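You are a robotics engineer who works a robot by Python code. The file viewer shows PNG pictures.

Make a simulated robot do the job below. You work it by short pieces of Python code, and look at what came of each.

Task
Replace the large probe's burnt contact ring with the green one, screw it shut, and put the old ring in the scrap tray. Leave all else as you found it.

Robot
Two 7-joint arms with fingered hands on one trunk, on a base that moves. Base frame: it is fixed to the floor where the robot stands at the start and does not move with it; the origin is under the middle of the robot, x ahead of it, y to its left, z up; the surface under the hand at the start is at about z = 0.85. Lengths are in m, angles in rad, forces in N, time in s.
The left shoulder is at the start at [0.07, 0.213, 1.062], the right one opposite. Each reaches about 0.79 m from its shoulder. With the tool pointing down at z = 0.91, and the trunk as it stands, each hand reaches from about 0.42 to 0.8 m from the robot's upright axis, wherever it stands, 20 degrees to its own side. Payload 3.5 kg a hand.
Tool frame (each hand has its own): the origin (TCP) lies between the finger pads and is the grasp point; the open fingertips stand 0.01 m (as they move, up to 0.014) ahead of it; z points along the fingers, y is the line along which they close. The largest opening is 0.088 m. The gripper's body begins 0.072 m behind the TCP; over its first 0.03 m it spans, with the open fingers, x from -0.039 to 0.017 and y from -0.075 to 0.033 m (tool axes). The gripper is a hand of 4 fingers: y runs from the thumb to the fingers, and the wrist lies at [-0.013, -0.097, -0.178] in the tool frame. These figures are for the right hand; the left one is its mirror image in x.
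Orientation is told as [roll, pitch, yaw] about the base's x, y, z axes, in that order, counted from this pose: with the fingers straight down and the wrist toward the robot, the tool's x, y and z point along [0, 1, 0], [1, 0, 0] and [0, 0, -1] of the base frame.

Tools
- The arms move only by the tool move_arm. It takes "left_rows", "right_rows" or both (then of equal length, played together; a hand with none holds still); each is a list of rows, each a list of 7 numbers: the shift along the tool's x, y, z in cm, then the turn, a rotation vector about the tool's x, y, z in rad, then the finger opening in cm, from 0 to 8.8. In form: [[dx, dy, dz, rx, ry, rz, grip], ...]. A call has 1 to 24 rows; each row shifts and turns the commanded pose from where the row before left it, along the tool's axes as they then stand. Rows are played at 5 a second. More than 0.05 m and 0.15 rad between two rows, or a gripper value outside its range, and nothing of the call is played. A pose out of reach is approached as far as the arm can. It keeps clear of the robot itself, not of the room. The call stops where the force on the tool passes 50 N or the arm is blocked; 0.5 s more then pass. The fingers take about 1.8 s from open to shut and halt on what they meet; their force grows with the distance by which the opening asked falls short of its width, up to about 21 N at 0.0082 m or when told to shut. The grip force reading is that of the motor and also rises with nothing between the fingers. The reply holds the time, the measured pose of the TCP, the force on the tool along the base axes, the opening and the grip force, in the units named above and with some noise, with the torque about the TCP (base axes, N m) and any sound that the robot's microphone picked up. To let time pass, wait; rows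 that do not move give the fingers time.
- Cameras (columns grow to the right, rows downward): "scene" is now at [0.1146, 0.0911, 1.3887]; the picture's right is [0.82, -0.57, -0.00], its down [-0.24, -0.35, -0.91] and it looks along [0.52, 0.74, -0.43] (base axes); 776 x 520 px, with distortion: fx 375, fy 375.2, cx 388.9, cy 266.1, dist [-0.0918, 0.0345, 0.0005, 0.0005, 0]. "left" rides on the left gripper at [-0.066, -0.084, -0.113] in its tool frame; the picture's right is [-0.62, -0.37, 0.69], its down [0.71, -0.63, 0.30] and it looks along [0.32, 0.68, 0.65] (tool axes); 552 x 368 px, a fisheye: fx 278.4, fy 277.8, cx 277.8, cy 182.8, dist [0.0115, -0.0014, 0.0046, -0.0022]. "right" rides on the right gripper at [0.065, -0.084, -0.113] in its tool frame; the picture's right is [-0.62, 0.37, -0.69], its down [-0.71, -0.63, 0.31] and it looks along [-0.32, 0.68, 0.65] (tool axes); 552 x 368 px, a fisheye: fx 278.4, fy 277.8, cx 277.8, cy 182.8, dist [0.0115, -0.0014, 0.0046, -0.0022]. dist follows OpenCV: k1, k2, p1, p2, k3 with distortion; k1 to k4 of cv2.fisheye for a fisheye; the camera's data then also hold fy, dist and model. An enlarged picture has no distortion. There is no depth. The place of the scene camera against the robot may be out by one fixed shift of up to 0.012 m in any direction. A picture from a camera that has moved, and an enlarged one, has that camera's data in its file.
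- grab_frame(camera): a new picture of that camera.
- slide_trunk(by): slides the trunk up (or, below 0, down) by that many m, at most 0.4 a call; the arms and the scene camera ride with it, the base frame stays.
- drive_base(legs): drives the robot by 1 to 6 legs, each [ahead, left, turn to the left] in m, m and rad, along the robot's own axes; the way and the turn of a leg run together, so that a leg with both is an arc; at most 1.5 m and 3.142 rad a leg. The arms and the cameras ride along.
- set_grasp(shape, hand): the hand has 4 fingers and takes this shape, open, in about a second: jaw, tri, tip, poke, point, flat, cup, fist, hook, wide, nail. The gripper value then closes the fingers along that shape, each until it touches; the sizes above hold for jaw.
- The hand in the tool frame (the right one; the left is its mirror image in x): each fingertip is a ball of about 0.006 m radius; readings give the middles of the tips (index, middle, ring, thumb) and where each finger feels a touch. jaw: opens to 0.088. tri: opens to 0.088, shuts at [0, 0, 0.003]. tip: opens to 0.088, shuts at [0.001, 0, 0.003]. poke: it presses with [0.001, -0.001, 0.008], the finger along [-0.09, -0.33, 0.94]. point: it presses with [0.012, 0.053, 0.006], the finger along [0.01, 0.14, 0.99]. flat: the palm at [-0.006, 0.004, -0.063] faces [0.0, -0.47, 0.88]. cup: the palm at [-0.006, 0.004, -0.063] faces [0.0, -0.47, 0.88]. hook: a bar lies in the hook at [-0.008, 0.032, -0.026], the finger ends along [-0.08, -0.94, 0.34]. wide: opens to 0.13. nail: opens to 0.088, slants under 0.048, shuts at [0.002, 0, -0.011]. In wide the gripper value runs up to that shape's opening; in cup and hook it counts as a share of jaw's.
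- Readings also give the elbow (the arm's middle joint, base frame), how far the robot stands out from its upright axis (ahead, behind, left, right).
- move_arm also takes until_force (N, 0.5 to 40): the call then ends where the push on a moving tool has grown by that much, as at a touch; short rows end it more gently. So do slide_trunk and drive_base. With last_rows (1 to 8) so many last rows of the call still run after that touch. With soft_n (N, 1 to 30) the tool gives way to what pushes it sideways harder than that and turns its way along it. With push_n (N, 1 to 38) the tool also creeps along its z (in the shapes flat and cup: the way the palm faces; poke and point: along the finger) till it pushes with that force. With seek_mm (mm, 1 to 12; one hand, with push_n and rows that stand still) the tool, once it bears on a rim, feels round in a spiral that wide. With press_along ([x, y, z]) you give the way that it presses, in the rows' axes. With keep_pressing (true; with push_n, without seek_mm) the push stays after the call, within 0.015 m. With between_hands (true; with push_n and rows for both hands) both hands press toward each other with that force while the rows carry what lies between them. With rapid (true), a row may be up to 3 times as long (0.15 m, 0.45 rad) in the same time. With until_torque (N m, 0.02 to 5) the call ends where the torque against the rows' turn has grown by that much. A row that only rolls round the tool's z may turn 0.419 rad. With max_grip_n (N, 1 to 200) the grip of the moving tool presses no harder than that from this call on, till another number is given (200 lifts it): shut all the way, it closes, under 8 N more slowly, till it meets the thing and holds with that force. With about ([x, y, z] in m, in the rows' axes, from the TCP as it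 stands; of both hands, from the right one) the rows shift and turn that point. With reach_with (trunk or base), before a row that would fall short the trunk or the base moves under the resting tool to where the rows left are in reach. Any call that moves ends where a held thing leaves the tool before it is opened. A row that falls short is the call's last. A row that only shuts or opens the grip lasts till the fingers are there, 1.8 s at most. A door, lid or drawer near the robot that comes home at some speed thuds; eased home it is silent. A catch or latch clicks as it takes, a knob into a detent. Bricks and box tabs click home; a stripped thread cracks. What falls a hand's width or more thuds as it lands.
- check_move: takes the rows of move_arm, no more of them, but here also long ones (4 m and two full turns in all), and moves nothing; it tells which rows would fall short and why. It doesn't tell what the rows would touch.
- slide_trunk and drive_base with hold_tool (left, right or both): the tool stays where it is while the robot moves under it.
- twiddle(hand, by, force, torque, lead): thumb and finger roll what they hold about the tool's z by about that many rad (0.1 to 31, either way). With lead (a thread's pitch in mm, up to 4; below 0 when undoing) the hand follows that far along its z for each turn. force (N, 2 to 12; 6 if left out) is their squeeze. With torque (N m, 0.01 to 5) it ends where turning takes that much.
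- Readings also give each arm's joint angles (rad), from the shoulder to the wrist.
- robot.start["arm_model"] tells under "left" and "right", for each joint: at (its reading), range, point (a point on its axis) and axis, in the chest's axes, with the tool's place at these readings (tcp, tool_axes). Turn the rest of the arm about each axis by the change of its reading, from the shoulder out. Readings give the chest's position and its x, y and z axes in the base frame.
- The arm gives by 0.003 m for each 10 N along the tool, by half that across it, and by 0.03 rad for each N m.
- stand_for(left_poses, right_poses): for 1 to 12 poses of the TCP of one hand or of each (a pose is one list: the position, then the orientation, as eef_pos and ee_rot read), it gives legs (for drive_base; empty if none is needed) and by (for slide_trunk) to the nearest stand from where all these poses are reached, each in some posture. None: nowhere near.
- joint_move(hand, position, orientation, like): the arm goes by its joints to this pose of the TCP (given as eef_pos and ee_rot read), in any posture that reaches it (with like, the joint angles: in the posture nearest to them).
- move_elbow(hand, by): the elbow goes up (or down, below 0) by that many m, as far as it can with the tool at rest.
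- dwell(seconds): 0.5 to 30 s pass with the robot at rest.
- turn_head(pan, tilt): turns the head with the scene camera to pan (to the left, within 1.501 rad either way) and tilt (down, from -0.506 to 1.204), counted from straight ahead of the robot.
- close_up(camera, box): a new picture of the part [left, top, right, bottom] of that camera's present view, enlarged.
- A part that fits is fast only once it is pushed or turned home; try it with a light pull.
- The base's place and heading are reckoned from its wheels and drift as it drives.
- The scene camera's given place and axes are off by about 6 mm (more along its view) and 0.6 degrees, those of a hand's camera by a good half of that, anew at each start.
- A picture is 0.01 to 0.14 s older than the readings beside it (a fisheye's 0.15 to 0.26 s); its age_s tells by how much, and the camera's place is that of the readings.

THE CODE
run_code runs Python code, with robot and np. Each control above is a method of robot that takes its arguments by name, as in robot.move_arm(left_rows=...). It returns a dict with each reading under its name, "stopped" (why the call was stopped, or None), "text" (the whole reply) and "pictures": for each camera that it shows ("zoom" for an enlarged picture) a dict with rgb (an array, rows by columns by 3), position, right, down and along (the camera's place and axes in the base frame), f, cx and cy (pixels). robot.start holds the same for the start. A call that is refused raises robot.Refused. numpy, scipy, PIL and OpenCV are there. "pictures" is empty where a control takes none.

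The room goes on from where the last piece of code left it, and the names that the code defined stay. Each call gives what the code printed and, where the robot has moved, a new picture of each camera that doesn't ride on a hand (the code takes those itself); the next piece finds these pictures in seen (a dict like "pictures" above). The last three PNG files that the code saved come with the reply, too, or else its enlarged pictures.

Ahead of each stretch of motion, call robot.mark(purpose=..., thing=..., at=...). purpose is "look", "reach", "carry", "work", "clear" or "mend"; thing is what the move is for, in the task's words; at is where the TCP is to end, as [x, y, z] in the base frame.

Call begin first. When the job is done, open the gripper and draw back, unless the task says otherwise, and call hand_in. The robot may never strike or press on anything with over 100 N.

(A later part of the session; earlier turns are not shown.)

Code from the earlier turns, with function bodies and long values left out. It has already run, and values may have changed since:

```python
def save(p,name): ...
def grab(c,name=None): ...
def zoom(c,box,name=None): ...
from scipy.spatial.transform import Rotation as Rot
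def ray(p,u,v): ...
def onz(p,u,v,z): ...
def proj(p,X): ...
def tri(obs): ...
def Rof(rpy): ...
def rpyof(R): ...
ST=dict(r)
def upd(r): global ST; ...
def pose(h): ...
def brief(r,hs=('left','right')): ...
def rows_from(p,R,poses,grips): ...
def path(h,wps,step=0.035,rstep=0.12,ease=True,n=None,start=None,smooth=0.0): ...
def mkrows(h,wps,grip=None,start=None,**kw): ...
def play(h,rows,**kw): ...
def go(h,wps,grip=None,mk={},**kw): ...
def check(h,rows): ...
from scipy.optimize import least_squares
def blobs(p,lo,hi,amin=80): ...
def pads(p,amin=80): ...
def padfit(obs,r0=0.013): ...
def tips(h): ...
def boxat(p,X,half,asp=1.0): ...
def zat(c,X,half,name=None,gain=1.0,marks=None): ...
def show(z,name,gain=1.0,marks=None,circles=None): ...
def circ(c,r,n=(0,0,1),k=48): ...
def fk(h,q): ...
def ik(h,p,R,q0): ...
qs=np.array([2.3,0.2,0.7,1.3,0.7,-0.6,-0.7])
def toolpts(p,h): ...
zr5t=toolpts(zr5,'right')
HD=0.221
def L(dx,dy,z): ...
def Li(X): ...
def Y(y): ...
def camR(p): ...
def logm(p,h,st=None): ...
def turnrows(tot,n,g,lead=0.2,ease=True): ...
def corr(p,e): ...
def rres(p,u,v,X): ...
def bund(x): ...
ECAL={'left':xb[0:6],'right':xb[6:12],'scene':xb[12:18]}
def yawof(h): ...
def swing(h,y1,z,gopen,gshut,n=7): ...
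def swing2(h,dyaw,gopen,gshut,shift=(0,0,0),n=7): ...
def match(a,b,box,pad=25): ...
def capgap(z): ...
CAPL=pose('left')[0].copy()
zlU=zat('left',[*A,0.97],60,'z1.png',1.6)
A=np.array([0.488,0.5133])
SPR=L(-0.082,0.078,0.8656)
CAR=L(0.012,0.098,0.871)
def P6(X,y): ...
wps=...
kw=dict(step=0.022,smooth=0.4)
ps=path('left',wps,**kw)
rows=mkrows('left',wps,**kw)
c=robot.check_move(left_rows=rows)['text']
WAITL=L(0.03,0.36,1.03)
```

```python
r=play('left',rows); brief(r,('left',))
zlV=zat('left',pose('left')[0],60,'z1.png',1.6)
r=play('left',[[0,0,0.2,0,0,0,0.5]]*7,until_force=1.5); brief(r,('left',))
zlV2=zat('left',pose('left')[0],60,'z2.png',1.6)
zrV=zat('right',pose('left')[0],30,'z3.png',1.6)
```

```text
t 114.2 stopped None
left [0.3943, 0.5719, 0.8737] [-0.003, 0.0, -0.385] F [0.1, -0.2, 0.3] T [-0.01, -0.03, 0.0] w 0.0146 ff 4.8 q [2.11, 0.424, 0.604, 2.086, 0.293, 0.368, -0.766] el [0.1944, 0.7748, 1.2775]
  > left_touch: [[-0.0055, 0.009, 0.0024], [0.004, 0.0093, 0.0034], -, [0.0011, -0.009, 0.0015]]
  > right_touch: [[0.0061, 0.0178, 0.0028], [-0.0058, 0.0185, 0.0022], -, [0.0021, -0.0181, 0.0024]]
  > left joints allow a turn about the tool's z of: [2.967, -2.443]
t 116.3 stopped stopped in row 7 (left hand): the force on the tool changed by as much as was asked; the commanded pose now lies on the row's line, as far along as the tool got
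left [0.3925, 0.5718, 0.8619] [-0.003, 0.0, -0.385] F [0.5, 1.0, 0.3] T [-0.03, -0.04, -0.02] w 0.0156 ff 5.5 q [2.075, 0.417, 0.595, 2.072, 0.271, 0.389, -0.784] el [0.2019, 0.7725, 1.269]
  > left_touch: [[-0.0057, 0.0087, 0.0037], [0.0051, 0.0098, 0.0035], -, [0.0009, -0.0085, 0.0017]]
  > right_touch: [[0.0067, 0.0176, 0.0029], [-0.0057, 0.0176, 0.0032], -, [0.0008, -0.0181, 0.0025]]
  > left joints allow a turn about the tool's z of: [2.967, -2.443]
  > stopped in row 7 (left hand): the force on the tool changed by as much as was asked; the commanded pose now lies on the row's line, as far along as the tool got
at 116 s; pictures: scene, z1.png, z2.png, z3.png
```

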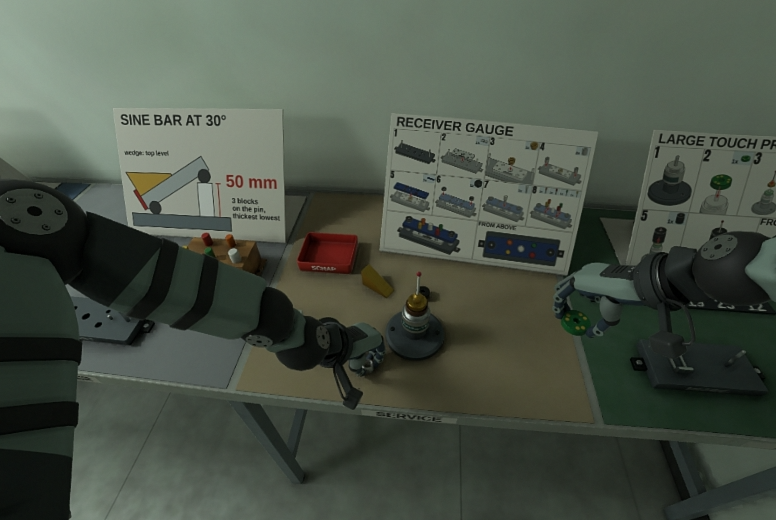

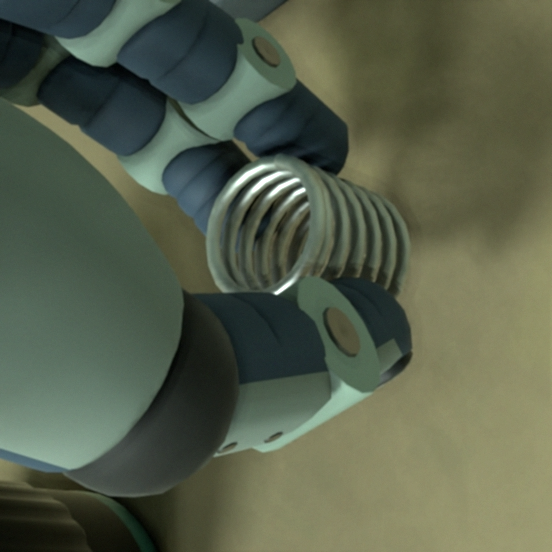

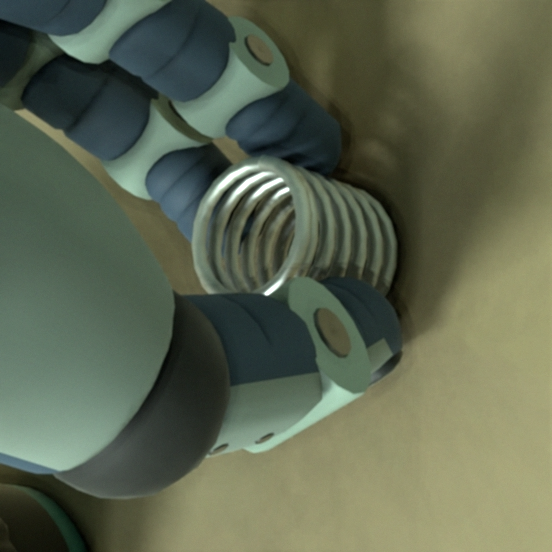

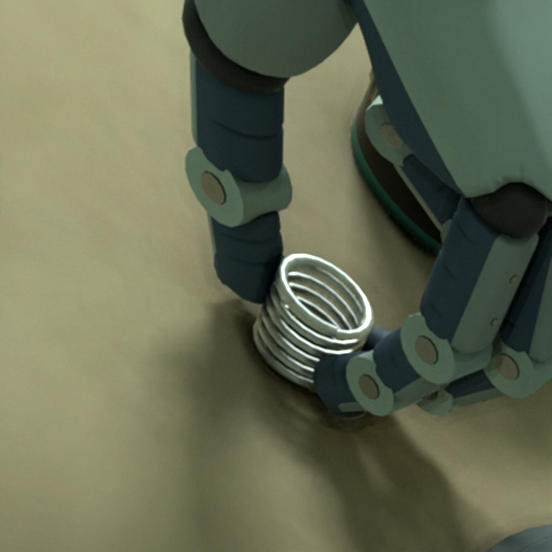

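```python
SPRL=pose('left')[0].copy()
robot.mark(purpose="clear",thing="spring",at=list(map(float,SPRL+[0,0,0.03])))
r=play('left',[[0,0,0,0,0,0,3.0],[0,0,-0.8,0,0,0,3.0],[0,0,-1.8,0,0,0,3.0]])
robot.mark(purpose="reach",thing="stylus carrier",at=list(map(float,L(0,0,0.965))))
wps=[(L(-0.074,0.07,0.99),Y(-0.65)),(L(-0.03,0.03,1.047),Y(-0.8)),(L(0,0,1.047),Y(-0.9)),(L(0,0,0.978),Y(-0.9))]
r=go('left',wps,step=0.024,smooth=0.4)
zlW=zat('left',[*A,0.97],60,'z1.png',1.6); STW=dict(ST)
zsW=zat('scene',[*A,0.985],30,'z2.png',1.8)
zrW=zat('right',[*A,0.99],45,'z3.png',1.6)
print(r['left_fingertips'])
```

```text
t 121.9 stopped None
left [0.4887, 0.5143, 0.978] [0.001, 0.002, -0.675] F [-0.1, -0.7, 0.5] T [-0.01, -0.02, 0.02] w 0.0296 ff 0.2 q [2.211, 0.227, 0.723, 1.642, 0.269, -0.209, -0.878] el [0.2046, 0.7143, 1.3153]
  > right_touch: [[0.0063, 0.0183, 0.003], [-0.0059, 0.0179, 0.0037], -, [0.0012, -0.0179, 0.0017]]
  > left joints allow a turn about the tool's z of: [1.571, -1.571]
[[-0.0076, 0.0218, 0.0032], [0.0082, 0.0197, 0.0029], [0.021, -0.0058, -0.0472], [0.0003, -0.0213, 0.0021]]
at 122 s; pictures: scene, z1.png, z2.png, z3.png
```

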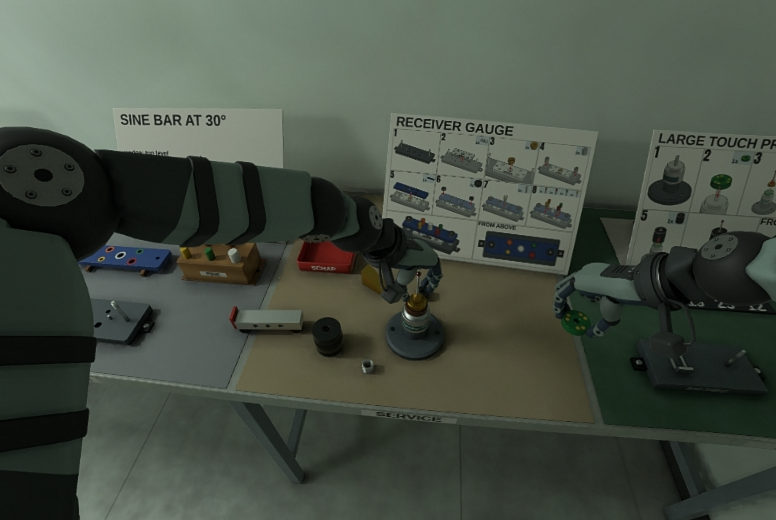

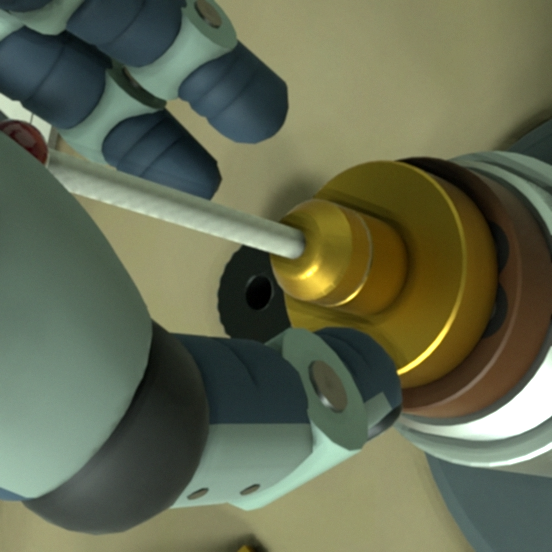

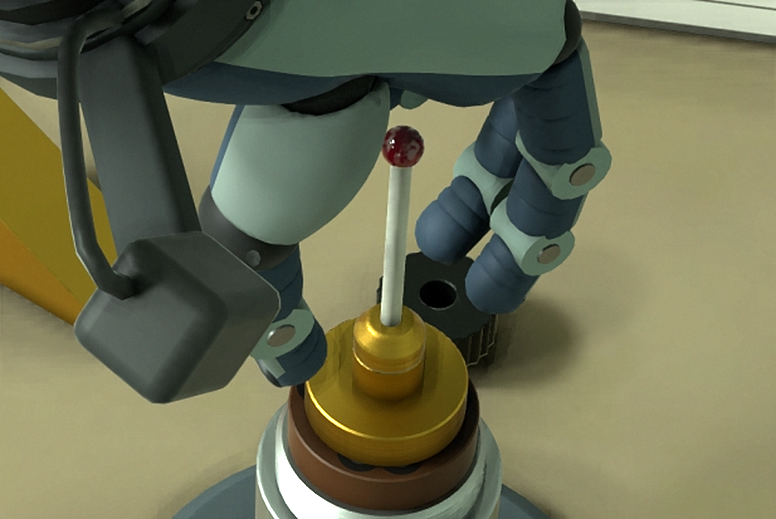

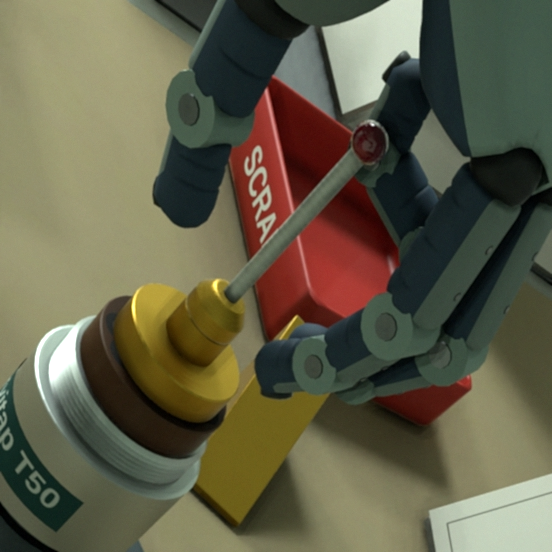

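```python
a=corr(zsW,ECAL['scene']); b=corr(zrW,ECAL['right']); c=corr(zlW,ECAL['left'])
p,R=pose('left'); out={}
for n,X in(('index',tri([(a,497,284),(b,283,367)])),('thumb',tri([(a,297,357),(b,183,199)])),('ball',tri([(a,403,146),(b,370,143)])),('stembase',tri([(a,391,320),(b,231,295)]))): print(n,R.T@(X[0]-p)*1000,X[0],X[1]); out[n]=X[0]
ax=out['stembase'][:2]; zb=out['ball'][2]
Cs=[([*ax,zb-0.0665],0.0152),([*ax,zb-0.0665],0.007),([*ax,zb-0.0575],0.007),([*ax,zb-0.0535],0.007)]
show(a,'z2.png',1.6,circles=Cs); show(b,'z3.png',1.6,circles=Cs)
```

```text
index [-5.8414 21.4883  6.2562] [0.5018 0.4963 0.9717] [0.0005 0.0005]
thumb [  1.3914 -20.991    7.208 ] [0.4732 0.5285 0.9708] [0.0005 0.0005]
ball [  1.2688   1.0024 -38.3212] [0.4903 0.5146 1.0163] [0.0001 0.0001]
stembase [ 0.7666  0.9721 10.528 ] [0.4899 0.5143 0.9675] [0.0003 0.0003]
at 122 s; pictures: z2.png, z3.png
```

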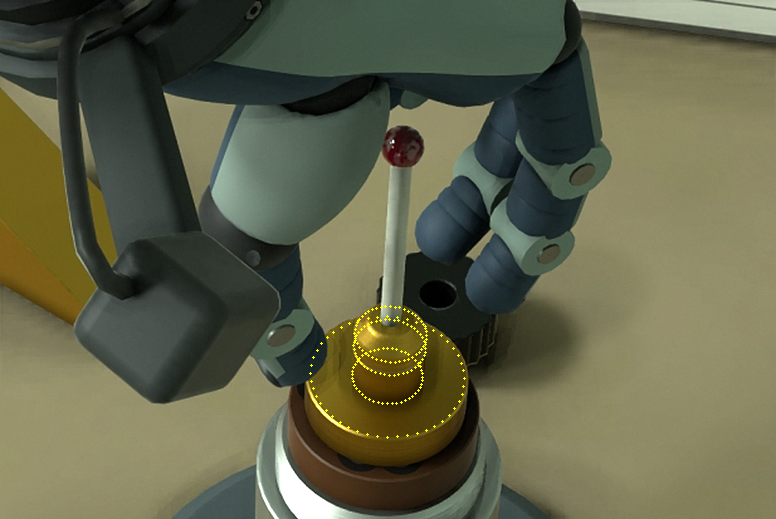

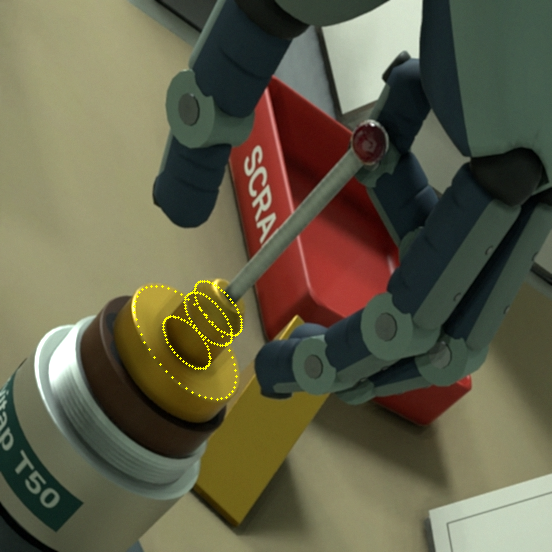

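```python
r=play('left',[[-0.02,0.015,0.4,0,0,0,2.6],[-0.02,0.015,0.4,0,0,0,2.6],[-0.02,0.015,0.25,0,0,0,2.6],[0,0,0.2,0,0,0,2.6]],until_force=2); brief(r,('left',))
zrX=zat('right',[*A,0.99],45,'z3.png',1.6)
if not r['stopped']:
    r=play('left',[[0,0,0,0,0,0,0.0]],max_grip_n=7); brief(r,('left',)); print(r['left_fingertips'])
zlX=zat('left',[*A,0.96],60,'z1.png',1.6); STX=dict(ST)
zrX2=zat('right',[*A,0.99],45,'z2.png',1.6)
```

```text
t 123.0 stopped None
left [0.4895, 0.5135, 0.9659] [0.001, 0.002, -0.675] F [-0.4, -1.1, -0.9] T [-0.02, 0.01, 0.02] w 0.0264 ff 0.1 q [2.187, 0.222, 0.714, 1.642, 0.257, -0.185, -0.883] el [0.2104, 0.7158, 1.3061]
  > right_touch: [[0.0075, 0.0182, 0.0029], [-0.006, 0.0178, 0.0024], -, [0.0012, -0.0179, 0.0021]]
  > left joints allow a turn about the tool's z of: [1.571, -1.571]
t 124.7 stopped None
left [0.4895, 0.5132, 0.9658] [0.001, 0.002, -0.675] F [-0.3, -0.5, -0.3] T [-0.02, -0.03, 0.02] w 0.0072 ff 5.5 q [2.187, 0.222, 0.714, 1.644, 0.257, -0.185, -0.883] el [0.2104, 0.7158, 1.3061]
  > left_mean force: [0.07, -0.43, 0.01]
  > left_touch: [[-0.0045, 0.0051, 0.0031], [0.0057, 0.0041, 0.0032], -, [0.0002, -0.0088, 0.0021]]
  > right_mean force: [0.05, 0.09, -0.07]
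  > right_touch: [[0.0073, 0.0183, 0.0031], [-0.0059, 0.0175, 0.0022], -, [0.001, -0.0178, 0.002]]
  > left joints allow a turn about the tool's z of: [1.571, -1.571]
[[-0.0082, 0.0072, 0.0026], [0.0071, 0.0082, 0.0029], [0.0214, -0.0061, -0.0494], [0.0001, -0.0115, 0.0015]]
at 125 s; pictures: scene, z3.png, z1.png, z2.png
```

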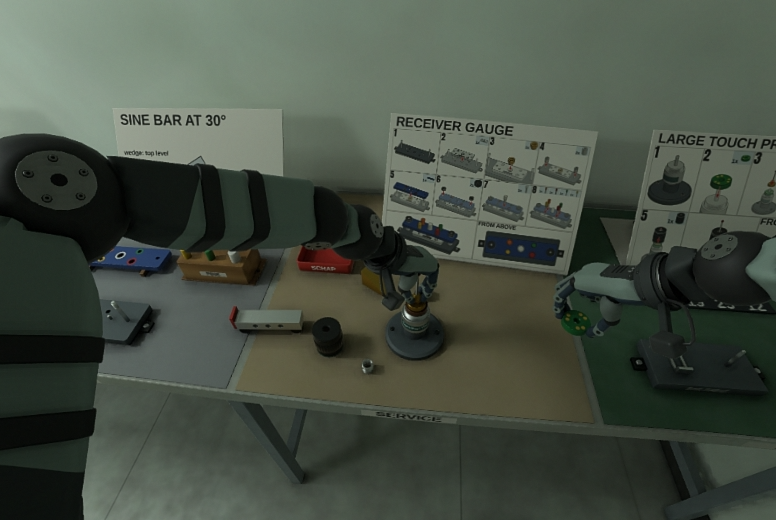

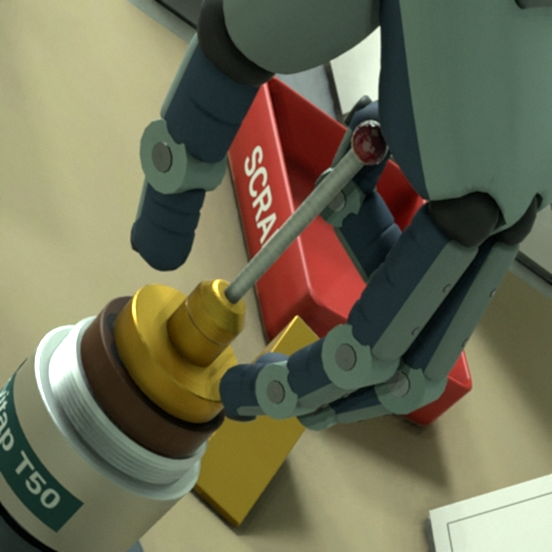

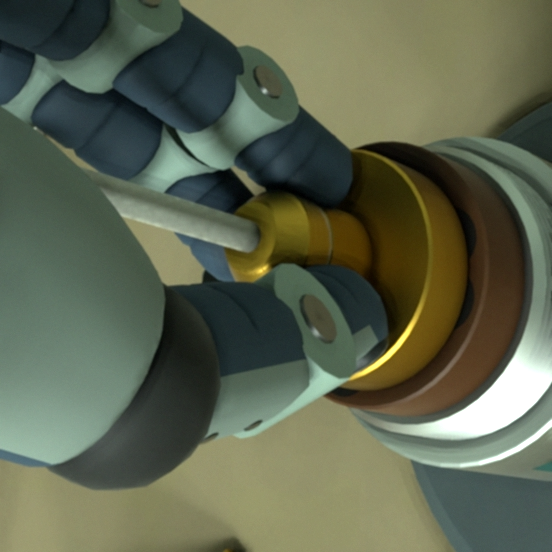

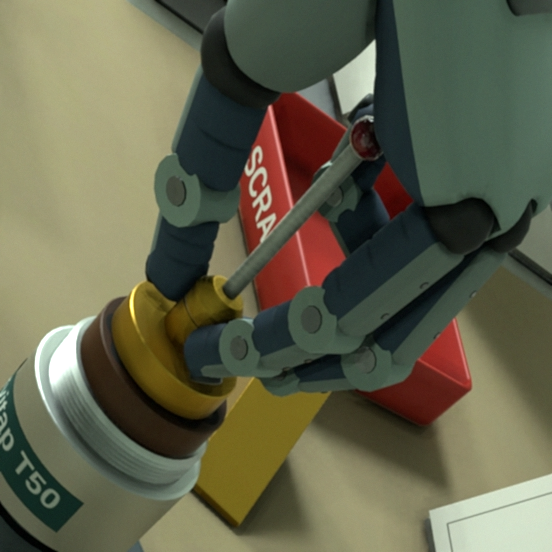

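```python
zlXt=toolpts(zlX,'left')
robot.mark(purpose="carry",thing="stylus carrier",at=list(map(float,CAR)))
r=play('left',[[0,0,-0.3,0,0,0,0]]+[[0,0,-0.5,0,0,0,0]]*6,until_force=4); brief(r,('left',)); print(r['left_fingertips'])
zrY=zat('right',[*A,0.985],50,'z3.png',1.6)
zsY=zat('scene',[*A,0.97],30,'z2.png',1.8)
```

```text
t 126.6 stopped None
left [0.4887, 0.5125, 0.9975] [0.001, 0.002, -0.675] F [-0.9, -0.1, -1.1] T [0.01, 0.01, 0.01] w 0.0072 ff 7.0 q [2.246, 0.239, 0.752, 1.637, 0.304, -0.251, -0.871] el [0.2023, 0.7145, 1.3246]
  > left_touch: [[-0.0045, 0.004, 0.0032], [0.005, 0.0038, 0.0022], -, [-0.0003, -0.0074, 0.0015]]
  > right_touch: [[0.0071, 0.0179, 0.0028], [-0.0053, 0.0183, 0.0033], -, [0.0014, -0.0176, 0.0027]]
  > left joints allow a turn about the tool's z of: [1.571, -1.571]
[[-0.0069, 0.0063, 0.0032], [0.0091, 0.0067, 0.0024], [0.0208, -0.0038, -0.0546], [0.0001, -0.0115, 0.0015]]
at 127 s; pictures: scene, z3.png, z2.png
```

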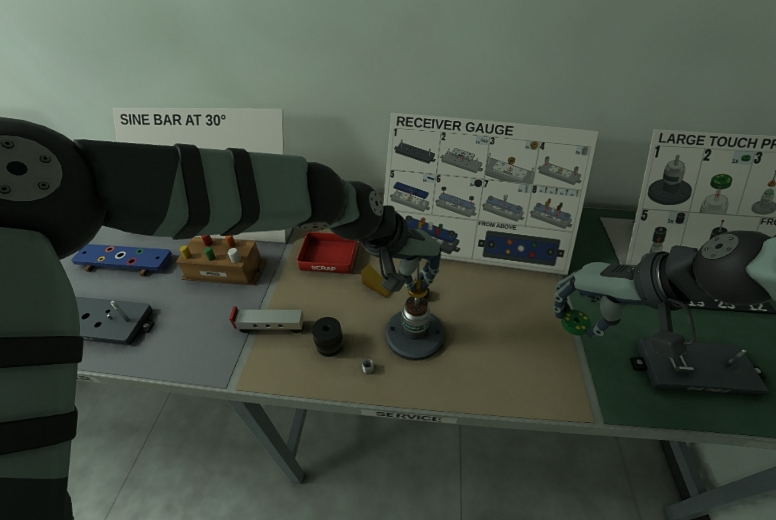

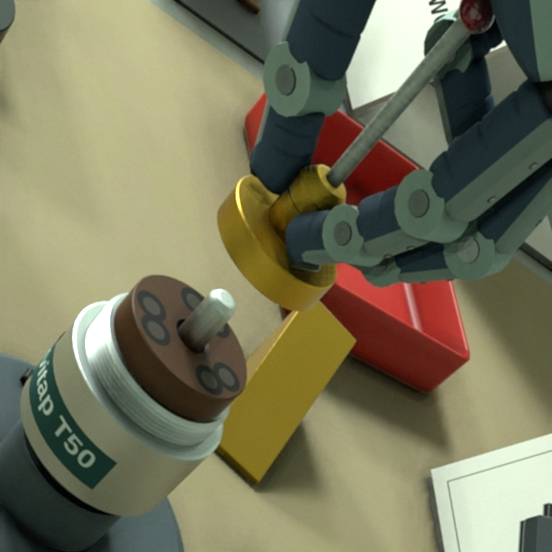

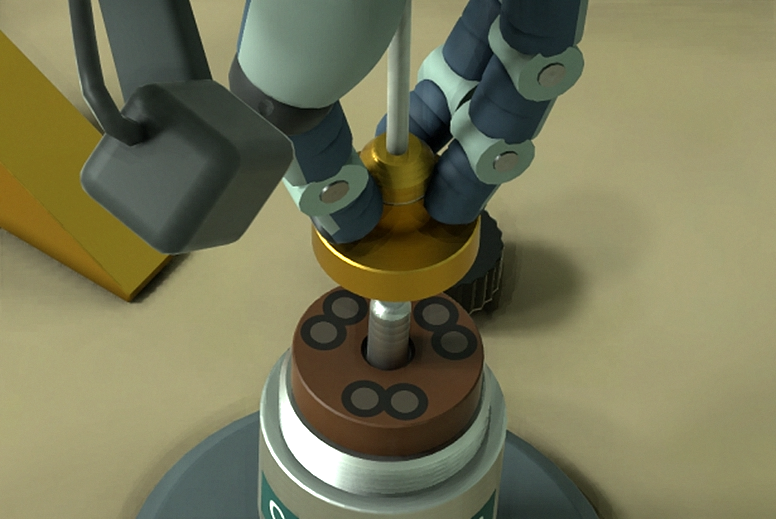

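```python
wps=[(L(0.004,0.04,1.0),Y(-0.7)),(L(0.011,0.09,0.97),Y(-0.45)),(CAR+[0,0,0.05],Y(-0.35)),(CAR+[0,0,0.009],Y(-0.35))]
r=go('left',wps,step=0.02,smooth=0.5); print(r['left_fingertips'])
zrZ=zat('right',pose('left')[0]+[0,0,0.01],35,'z3.png',1.6)
zlZ=zat('left',pose('left')[0],70,'z1.png',1.6)
zsZ=zat('scene',[*A,0.945],18,'z2.png',1.8); zrZ2=zat('right',[*A,0.945],30)
```

```text
t 129.7 stopped None
left [0.4779, 0.614, 0.8811] [0.004, 0.0, -0.138] F [-0.4, 0.9, -0.3] T [-0.02, 0.04, -0.01] w 0.0068 ff 6.6 q [2.068, 0.335, 0.614, 1.765, 0.386, 0.223, -0.571] el [0.214, 0.7501, 1.2725]
  > left_touch: [[-0.0038, 0.0056, 0.0032], [0.005, 0.0058, 0.0032], -, [-0.0002, -0.0069, 0.0014]]
  > right_touch: [[0.0072, 0.0184, 0.0028], [-0.0043, 0.0174, 0.0017], -, [0.0009, -0.0176, 0.0019]]
  > left joints allow a turn about the tool's z of: [2.269, -1.745]
[[-0.0068, 0.0069, 0.0042], [0.0081, 0.0082, 0.0027], [0.0208, -0.0038, -0.0546], [0.0006, -0.0107, 0.0026]]
at 130 s; pictures: scene, z3.png, z1.png, z2.png
```

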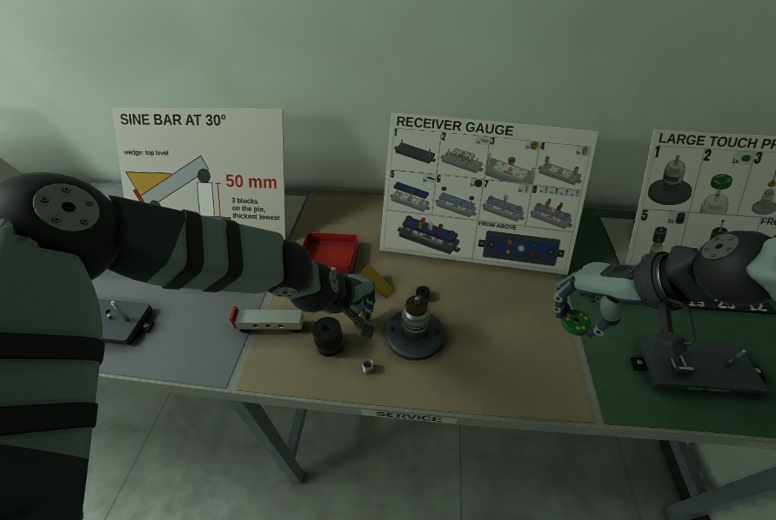

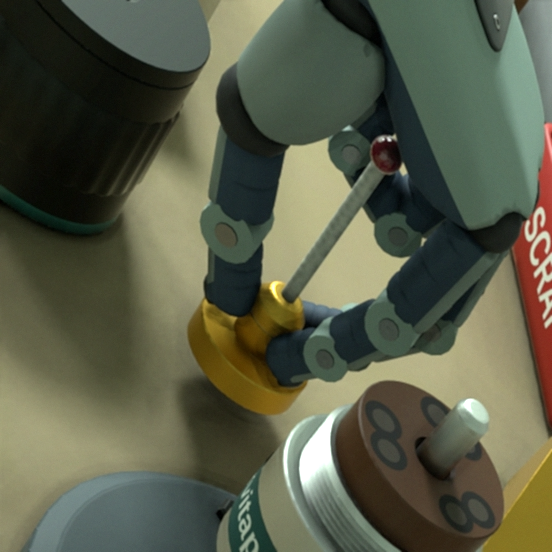

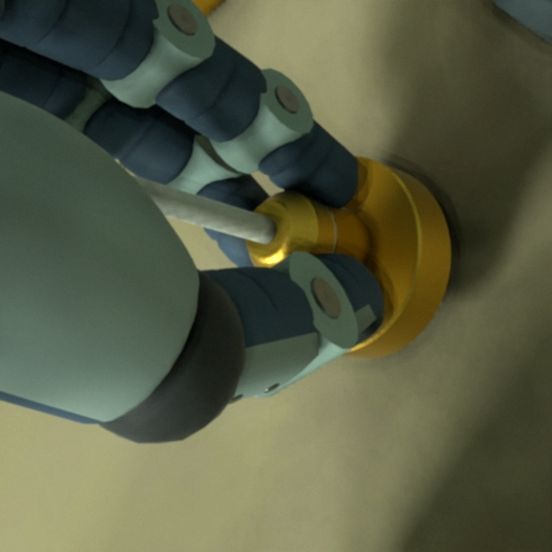

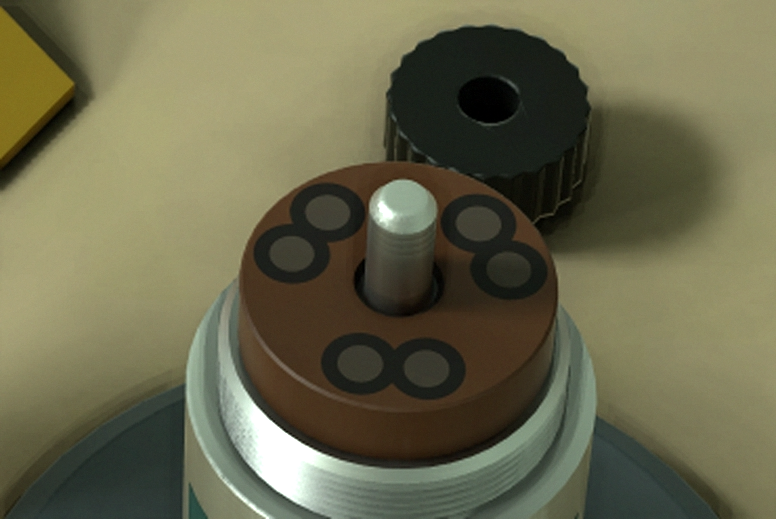

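```python
b=corr(zrZ,ECAL['right']); c=corr(zlZ,ECAL['left'])
def lineplane(p,a1,a2):
    o,d1=ray(p,*a1);_,d2=ray(p,*a2); n=np.cross(d1,d2); return n/np.linalg.norm(n)
n1=lineplane(b,(385,154),(289,296)); n2=lineplane(c,(140,194),(268,230)); d=np.cross(n1,n2); d/=np.linalg.norm(d); d*=np.sign(d[2]); print('stem dir',d,'in tool',pose('left')[1].T@d,np.degrees(np.arcsin([n1[2],n2[2]])))
r=play('left',[[0,0,0.25,0,0,0,0]]*7,until_force=2); brief(r,('left',))
zrZ3=zat('right',pose('left')[0]+[0,0,0.01],35,'z3.png',1.6)
zlZ3=zat('left',pose('left')[0],70,'z1.png',1.6)
```

```text
stem dir [-0.0297 -0.0082  0.9995] in tool [-0.0082 -0.0283 -0.9996] [-1.4926 -0.4168]
t 131.5 stopped stopped in row 7 (left hand): the force on the tool changed by as much as was asked; the commanded pose now lies on the row's line, as far along as the tool got
left [0.4788, 0.6139, 0.8699] [0.004, 0.0, -0.138] F [-0.3, 0.6, 0.6] T [0.01, 0.01, 0.02] w 0.0051 ff 5.4 q [2.037, 0.326, 0.607, 1.747, 0.368, 0.237, -0.579] el [0.216, 0.7497, 1.2633]
  > left_touch: [[-0.0051, 0.0035, 0.0032], [0.0051, 0.0037, 0.003], -, [-0.0003, -0.0071, 0.002]]
  > right_touch: [[0.0071, 0.0176, 0.0031], [-0.0052, 0.018, 0.0029], -, [0.002, -0.0181, 0.0022]]
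  > left joints allow a turn about the tool's z of: [2.094, -1.745]
  > stopped in row 7 (left hand): the force on the tool changed by as much as was asked; the commanded pose now lies on the row's line, as far along as the tool got
at 132 s; pictures: scene, z3.png, z1.png
```

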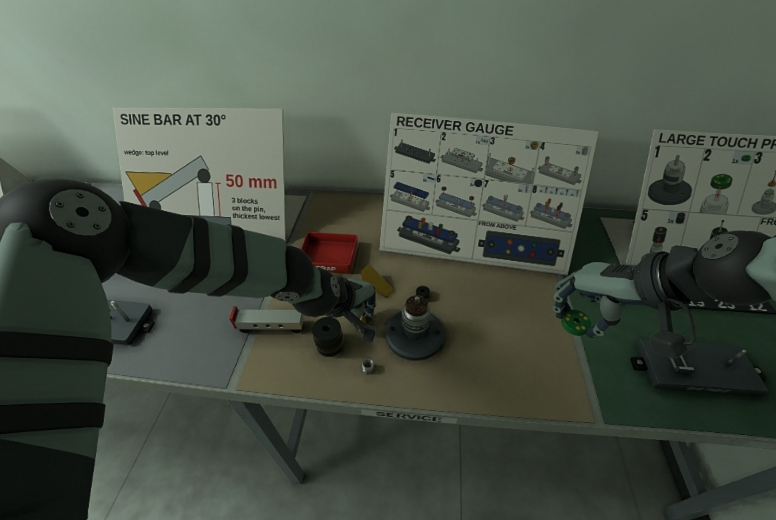

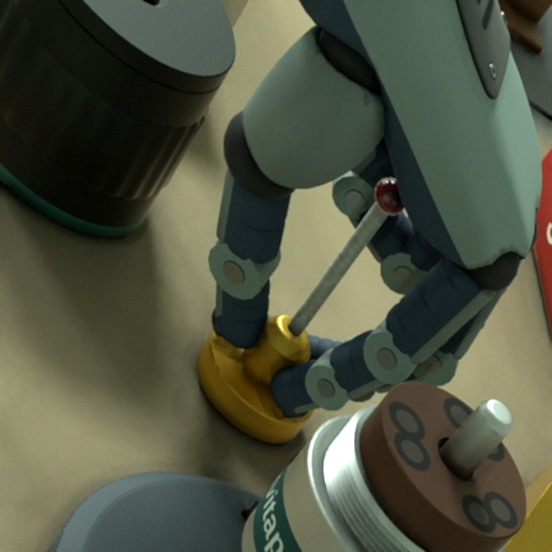

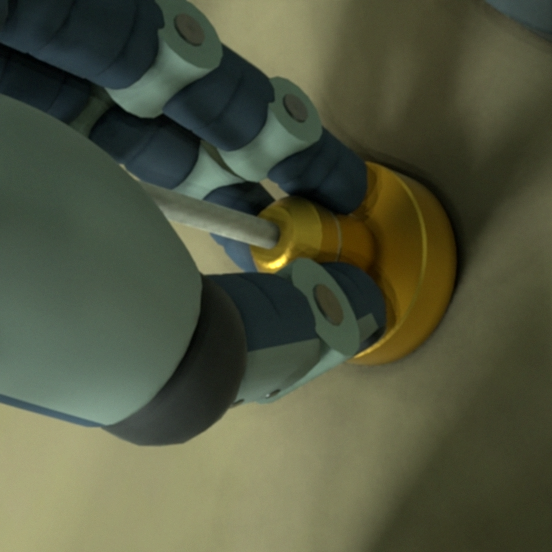

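```python
CARL=pose('left')[0].copy()
robot.mark(purpose="clear",thing="stylus carrier",at=list(map(float,CARL+[0,0,0.09])))
r=play('left',[[0,0,0,0,0,0,3.0],[0,0,-0.8,0,0,0,3.4],[0,0,-1.8,0,0,0,3.8],[0,0,-2.4,0,0,0,4.2],[0,0,-2.4,0,0,0,4.6],[0,0,-1.6,0,0,0,4.8]])
robot.mark(purpose="reach",thing="burnt contact ring",at=list(map(float,L(0,0,0.9445))))
wps=[(L(0.008,0.075,0.985),Y(-0.45)),(L(0,0.01,0.99),Y(-0.8)),(L(0,0,0.975),Y(-0.85)),(L(0,0,0.9445),Y(-0.85))]
r=go('left',wps,step=0.018,smooth=0.4,grip=4.8)
zlA1=zat('left',[*A,0.945],70,'z1.png',1.6); STA1=dict(ST)
zsA1=zat('scene',[*A,0.955],26,'z2.png',1.8)
zrA1=zat('right',[*A,0.955],40,'z3.png',1.6)
print(r['left_fingertips'])
```

```text
t 136.8 stopped None
left [0.4873, 0.5133, 0.9447] [0.004, 0.0, -0.621] F [0.6, 0.7, 0.5] T [0.03, 0.04, 0.01] w 0.0473 ff 0.0 q [2.149, 0.213, 0.712, 1.658, 0.271, -0.105, -0.852] el [0.2196, 0.713, 1.2962]
  > right_touch: [[0.007, 0.018, 0.0032], [-0.0043, 0.0182, 0.0015], -, [0.0009, -0.0183, 0.002]]
  > left joints allow a turn about the tool's z of: [1.745, -1.571]
[[-0.0072, 0.0301, 0.0031], [0.0066, 0.0302, 0.0029], [0.0214, -0.0057, -0.0472], [-0.0002, -0.0307, 0.0022]]
at 137 s; pictures: scene, z1.png, z2.png, z3.png
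```

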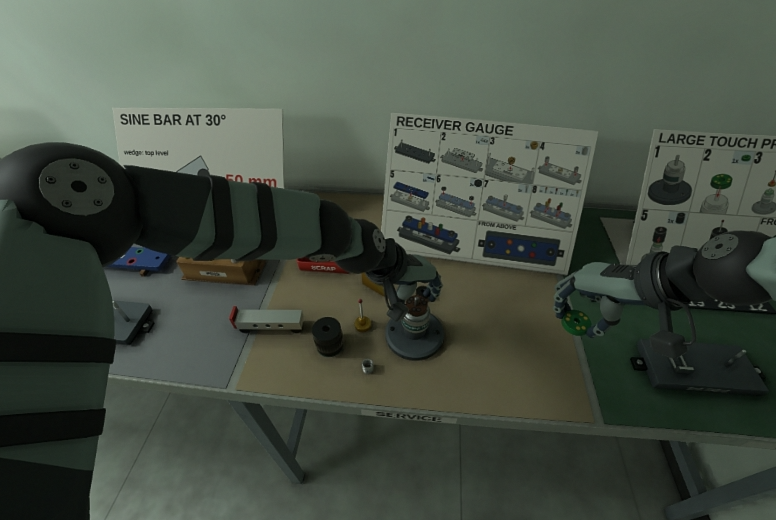

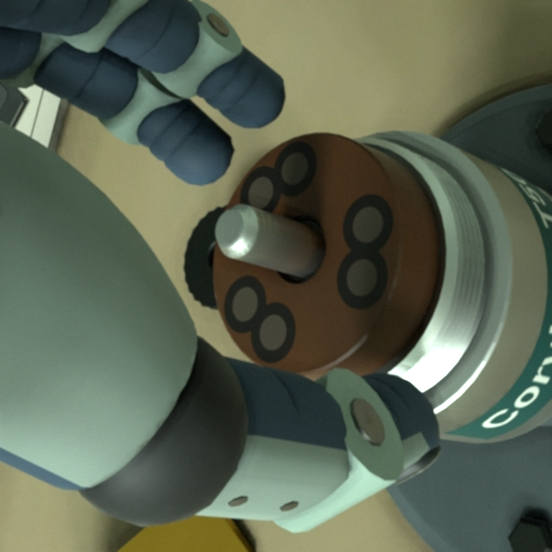

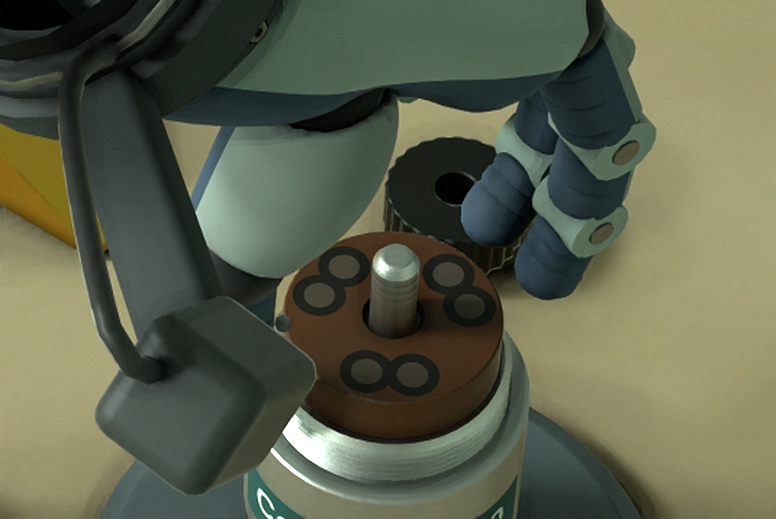

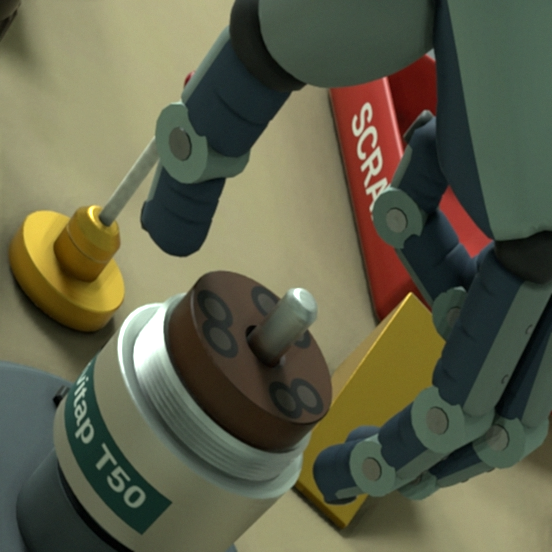

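```python
a=corr(zsA1,ECAL['scene']); b=corr(zrA1,ECAL['right']); c=corr(zlA1,ECAL['left'])
p,R=pose('left')
for n,X in(('index',tri([(a,547,268),(b,341,474)])),('post top',tri([(a,396,256),(b,301,302)])),('pad',tri([(a,412,375),(b,219,338)])),('pad',tri([(a,468,304),(b,285,400)])),('pad',tri([(a,447,274),(b,307,398)]))): print(n,R.T@(X[0]-p)*1000,X[0],X[1])
```

```text
index [-3.6274 31.7918  5.3244] [0.5111 0.4919 0.9394] [0.0015 0.0015]
post top [  2.8412   1.2499 -11.1901] [0.4899 0.5148 0.9559] [0.0005 0.0005]
pad [-9.5145 -4.2875  3.7651] [0.4783 0.5081 0.9409] [0.0001 0.0001]
pad [-3.5023 13.2569  3.8977] [0.4961 0.5028 0.9408] [0. 0.]
pad [ 4.25   15.0801  4.3417] [0.502  0.508  0.9404] [0.0002 0.0002]
at 137 s; pictures: none, as the robot has not moved
```

```python
r=play('left',[[0,0,0.2,0,0,0,4.4],[0,0,0,0,0,0,2.0]],max_grip_n=7); brief(r,('left',)); print(r['left_fingertips'])
STA2=dict(ST); zlA2=zat('left',[*A,0.945],70,'z1.png',1.6); zlA2t=toolpts(zlA2,'left')
WAITL=L(0.10,0.30,1.0)
robot.mark(purpose="carry",thing="burnt contact ring",at=list(map(float,WAITL)))
r=play('left',[[0,0,-0.3,0,0,0,2]]+[[0,0,-0.5,0,0,0,2]]*6,until_force=4); brief(r,('left',))
zrA3=zat('right',[*A,0.965],45,'z3.png',1.6)
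```

```text
t 138.1 stopped None
left [0.4896, 0.5128, 0.9436] [0.004, 0.0, -0.621] F [0.0, 0.4, 0.1] T [-0.03, -0.02, -0.04] w 0.0311 ff 6.7 q [2.143, 0.209, 0.712, 1.653, 0.269, -0.103, -0.852] el [0.2144, 0.7098, 1.2959]
  > left_touch: [[-0.0063, 0.0179, 0.0026], [0.005, 0.0185, 0.0041], -, [-0.0002, -0.0188, 0.0035]]
  > right_touch: [[0.0065, 0.0183, 0.0026], [-0.0051, 0.0178, 0.0023], -, [0.001, -0.0182, 0.0015]]
  > left joints allow a turn about the tool's z of: [1.745, -1.571]
[[-0.0058, 0.0213, 0.0024], [0.007, 0.0207, 0.0032], [0.0213, -0.0063, -0.048], [-0.0004, -0.0231, 0.003]]
t 140.1 stopped None
left [0.4886, 0.5137, 0.9763] [0.004, 0.0, -0.621] F [0.6, -0.3, 0.3] T [0.07, 0.02, 0.0] w 0.0302 ff 6.6 q [2.217, 0.22, 0.728, 1.658, 0.293, -0.168, -0.826] el [0.2042, 0.7129, 1.3204]
  > left_touch: [[-0.0048, 0.0183, 0.0033], [0.0048, 0.017, 0.0035], -, [0.0003, -0.0199, 0.0027]]
  > right_touch: [[0.0073, 0.0184, 0.0037], [-0.0064, 0.0182, 0.0027], -, [0.0017, -0.0179, 0.0025]]
  > left joints allow a turn about the tool's z of: [1.745, -1.571]
at 140 s; pictures: scene, z1.png, z3.png
```

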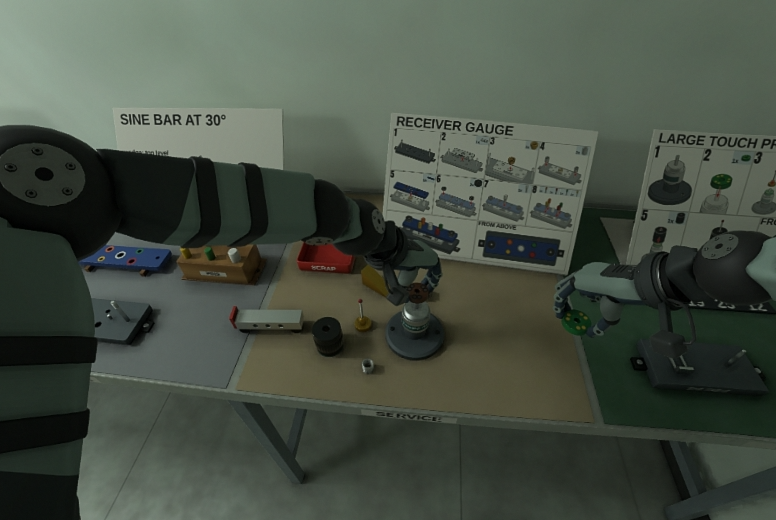

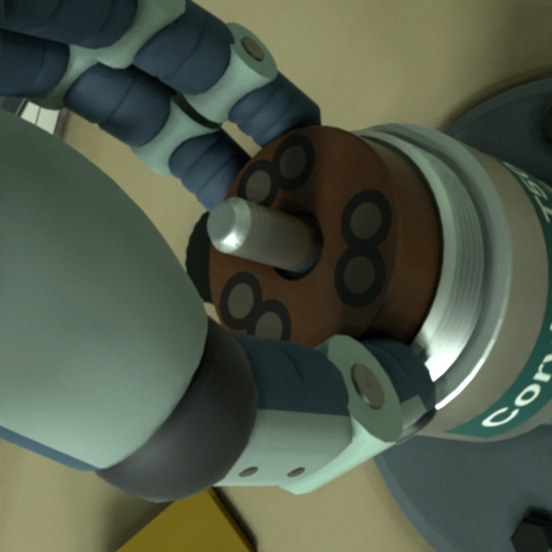

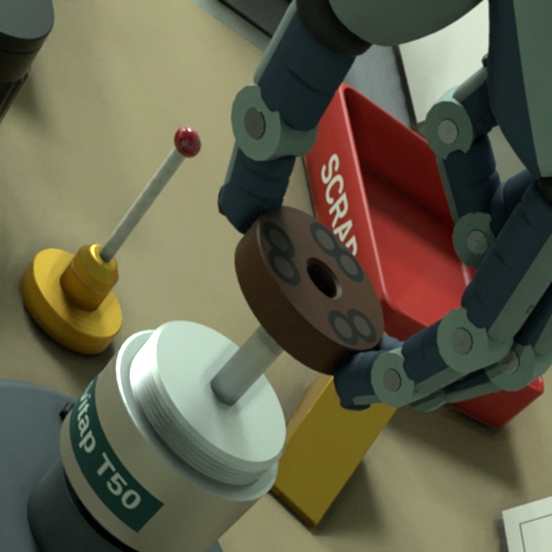

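```python
a=corr(zsZ,ECAL['scene'])
old=np.array([onz(a,u,v,0.9408) for u,v in [(327,213),(291,254),(359,364),(427,369),(508,269),(478,223)]]); oc=old.mean(0); print(oc)
ang_old=np.angle(np.mean(np.exp(3j*np.arctan2(*(old-oc)[:,1::-1].T))))/3
zr6=zat('right',pose('right')[0],60,'z1.png',1.5); zr6t=corr(toolpts(zr6,'right'),ECAL['right'])
def ringpose(pt):
    c=pads(pt); assert len(c)==6,len(c)
    G=np.array([onz(pt,*x,-0.001) for x in c]); g=G.mean(0); an=np.arctan2(*(G-g)[:,1::-1].T); o=np.argsort(an); c=c[o]; an=an[o]
    def f(x):
        Rr=Rot.from_rotvec([x[3],x[4],0]).as_matrix()
        base=x[5]+np.array([-1,1,-1,1,-1,1])*x[6]+np.repeat([0,2*np.pi/3,4*np.pi/3],2)
        X=x[:3]+np.c_[0.0132*np.cos(base),0.0132*np.sin(base),np.zeros(6)]@Rr.T
        uv=proj(pt,X); D=np.linalg.norm(uv[:,None]-c[None],axis=2); return (uv-c[D.argmin(1)]).ravel()
    a0=np.angle(np.mean(np.exp(3j*an)))/3
    s=least_squares(f,np.r_[g,0,0,a0,0.22],x_scale=[1e-3]*3+[.02]*4); return s.x,np.abs(s.fun).max()
print(ringpose(corr(zr5t,ECAL['right']))); xr,e=ringpose(zr6t); print(xr,e)
for y in np.arange(0.0,1.6,0.1):
    d=Y(y)@np.array([np.cos(xr[5]),np.sin(xr[5]),0]); dd=np.angle(np.exp(3j*(np.arctan2(d[1],d[0])-ang_old)))/3; print(round(y,1),round(np.degrees(dd)),end='; ')
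```

```text
[0.4901 0.5146 0.9408]
(array([ 0.0004,  0.0019,  0.001 ,  0.0094,  0.0017, -0.9539,  0.2957]), np.float64(0.27836790536179024))
[-0.0007  0.0021  0.0031 -0.0046 -0.0104 -0.9543  0.295 ] 0.7654871244233732
0.0 -35; 0.1 -29; 0.2 -24; 0.3 -18; 0.4 -12; 0.5 -6; 0.6 -1; 0.7 5; 0.8 11; 0.9 16; 1.0 22; 1.1 28; 1.2 34; 1.3 39; 1.4 45; 1.5 51;
at 140 s; pictures: z1.png
```

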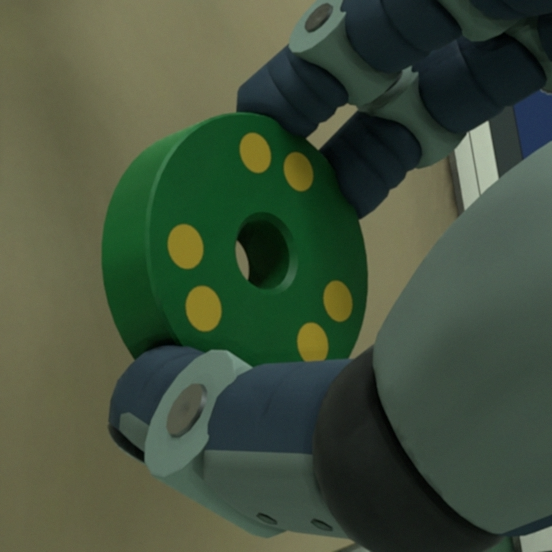

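```python
A=np.array([0.4883,0.5133])
WAITL=L(0.03,0.315,1.03)
robot.mark(purpose="carry",thing="green contact ring",at=list(map(float,L(0,0,0.9445))))
n=13
lr=mkrows('left',[(L(0.004,0.04,1.0),Y(-0.9)),(WAITL,Y(-1.42))],n=n,smooth=0.5)
Rt=Y(0.62); tgt=L(0,0,0.978)-Rt@np.array([0.0006,0.0005,0])
rr=mkrows('right',[(L(-0.005,-0.03,1.0),Y(0.64)),(tgt,Rt)],n=n-1,smooth=0.5)
rr=[[0,0,0,0,0,0,2.0]]+rr
print(robot.check_move(left_rows=lr,right_rows=rr)['text'])
r=upd(robot.move_arm(left_rows=lr,right_rows=rr)); brief(r)
zrB1=zat('right',[*A,0.96],75,'z1.png',1.6); STB1=dict(ST)
zlB1=zat('left',[*A,0.96],32,'z2.png',1.6)
zsB1=zat('scene',[*A,0.96],26,'z3.png',1.8)
```

```text
every row is in reach
left fingertips at the last pose, as now bent (base frame): [[0.451, 0.805, 1.025], [0.463, 0.811, 1.024], [0.468, 0.839, 1.083], [0.441, 0.849, 1.025]]
right fingertips at the last pose, as now bent (base frame): [[0.498, 0.536, 0.975], [0.509, 0.526, 0.975], [0.502, 0.498, 1.033], [0.474, 0.498, 0.976]]
t 143.8 stopped None
left [0.4504, 0.8288, 1.0278] [-0.006, -0.008, -1.203] F [0.6, -0.1, 0.0] T [0.03, 0.04, -0.02] w 0.0302 ff 6.7 q [2.164, 0.62, 0.354, 0.981, -0.045, -1.299, -1.669] el [0.1542, 0.8213, 1.273]
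right [0.4887, 0.515, 0.9769] [-0.004, -0.003, 0.838] F [0.6, -0.1, -0.3] T [0.02, 0.0, -0.04] w 0.0323 ff 8.3 q [2.243, 0.157, 0.754, 1.698, 0.41, -0.045, -0.576] el [0.3118, 0.2242, 1.3263]
  > left_touch: [[-0.0052, 0.0176, 0.0029], [0.0047, 0.0175, 0.0042], -, [-0.0006, -0.019, 0.0031]]
  > right_touch: [[0.0073, 0.018, 0.0027], [-0.0066, 0.0178, 0.0032], -, [0.001, -0.0184, 0.0021]]
  > left joints allow a turn about the tool's z of: [0.524, -3.142]
  > right joints allow a turn about the tool's z of: [1.222, -1.92]
at 144 s; pictures: scene, z1.png, z2.png, z3.png
```

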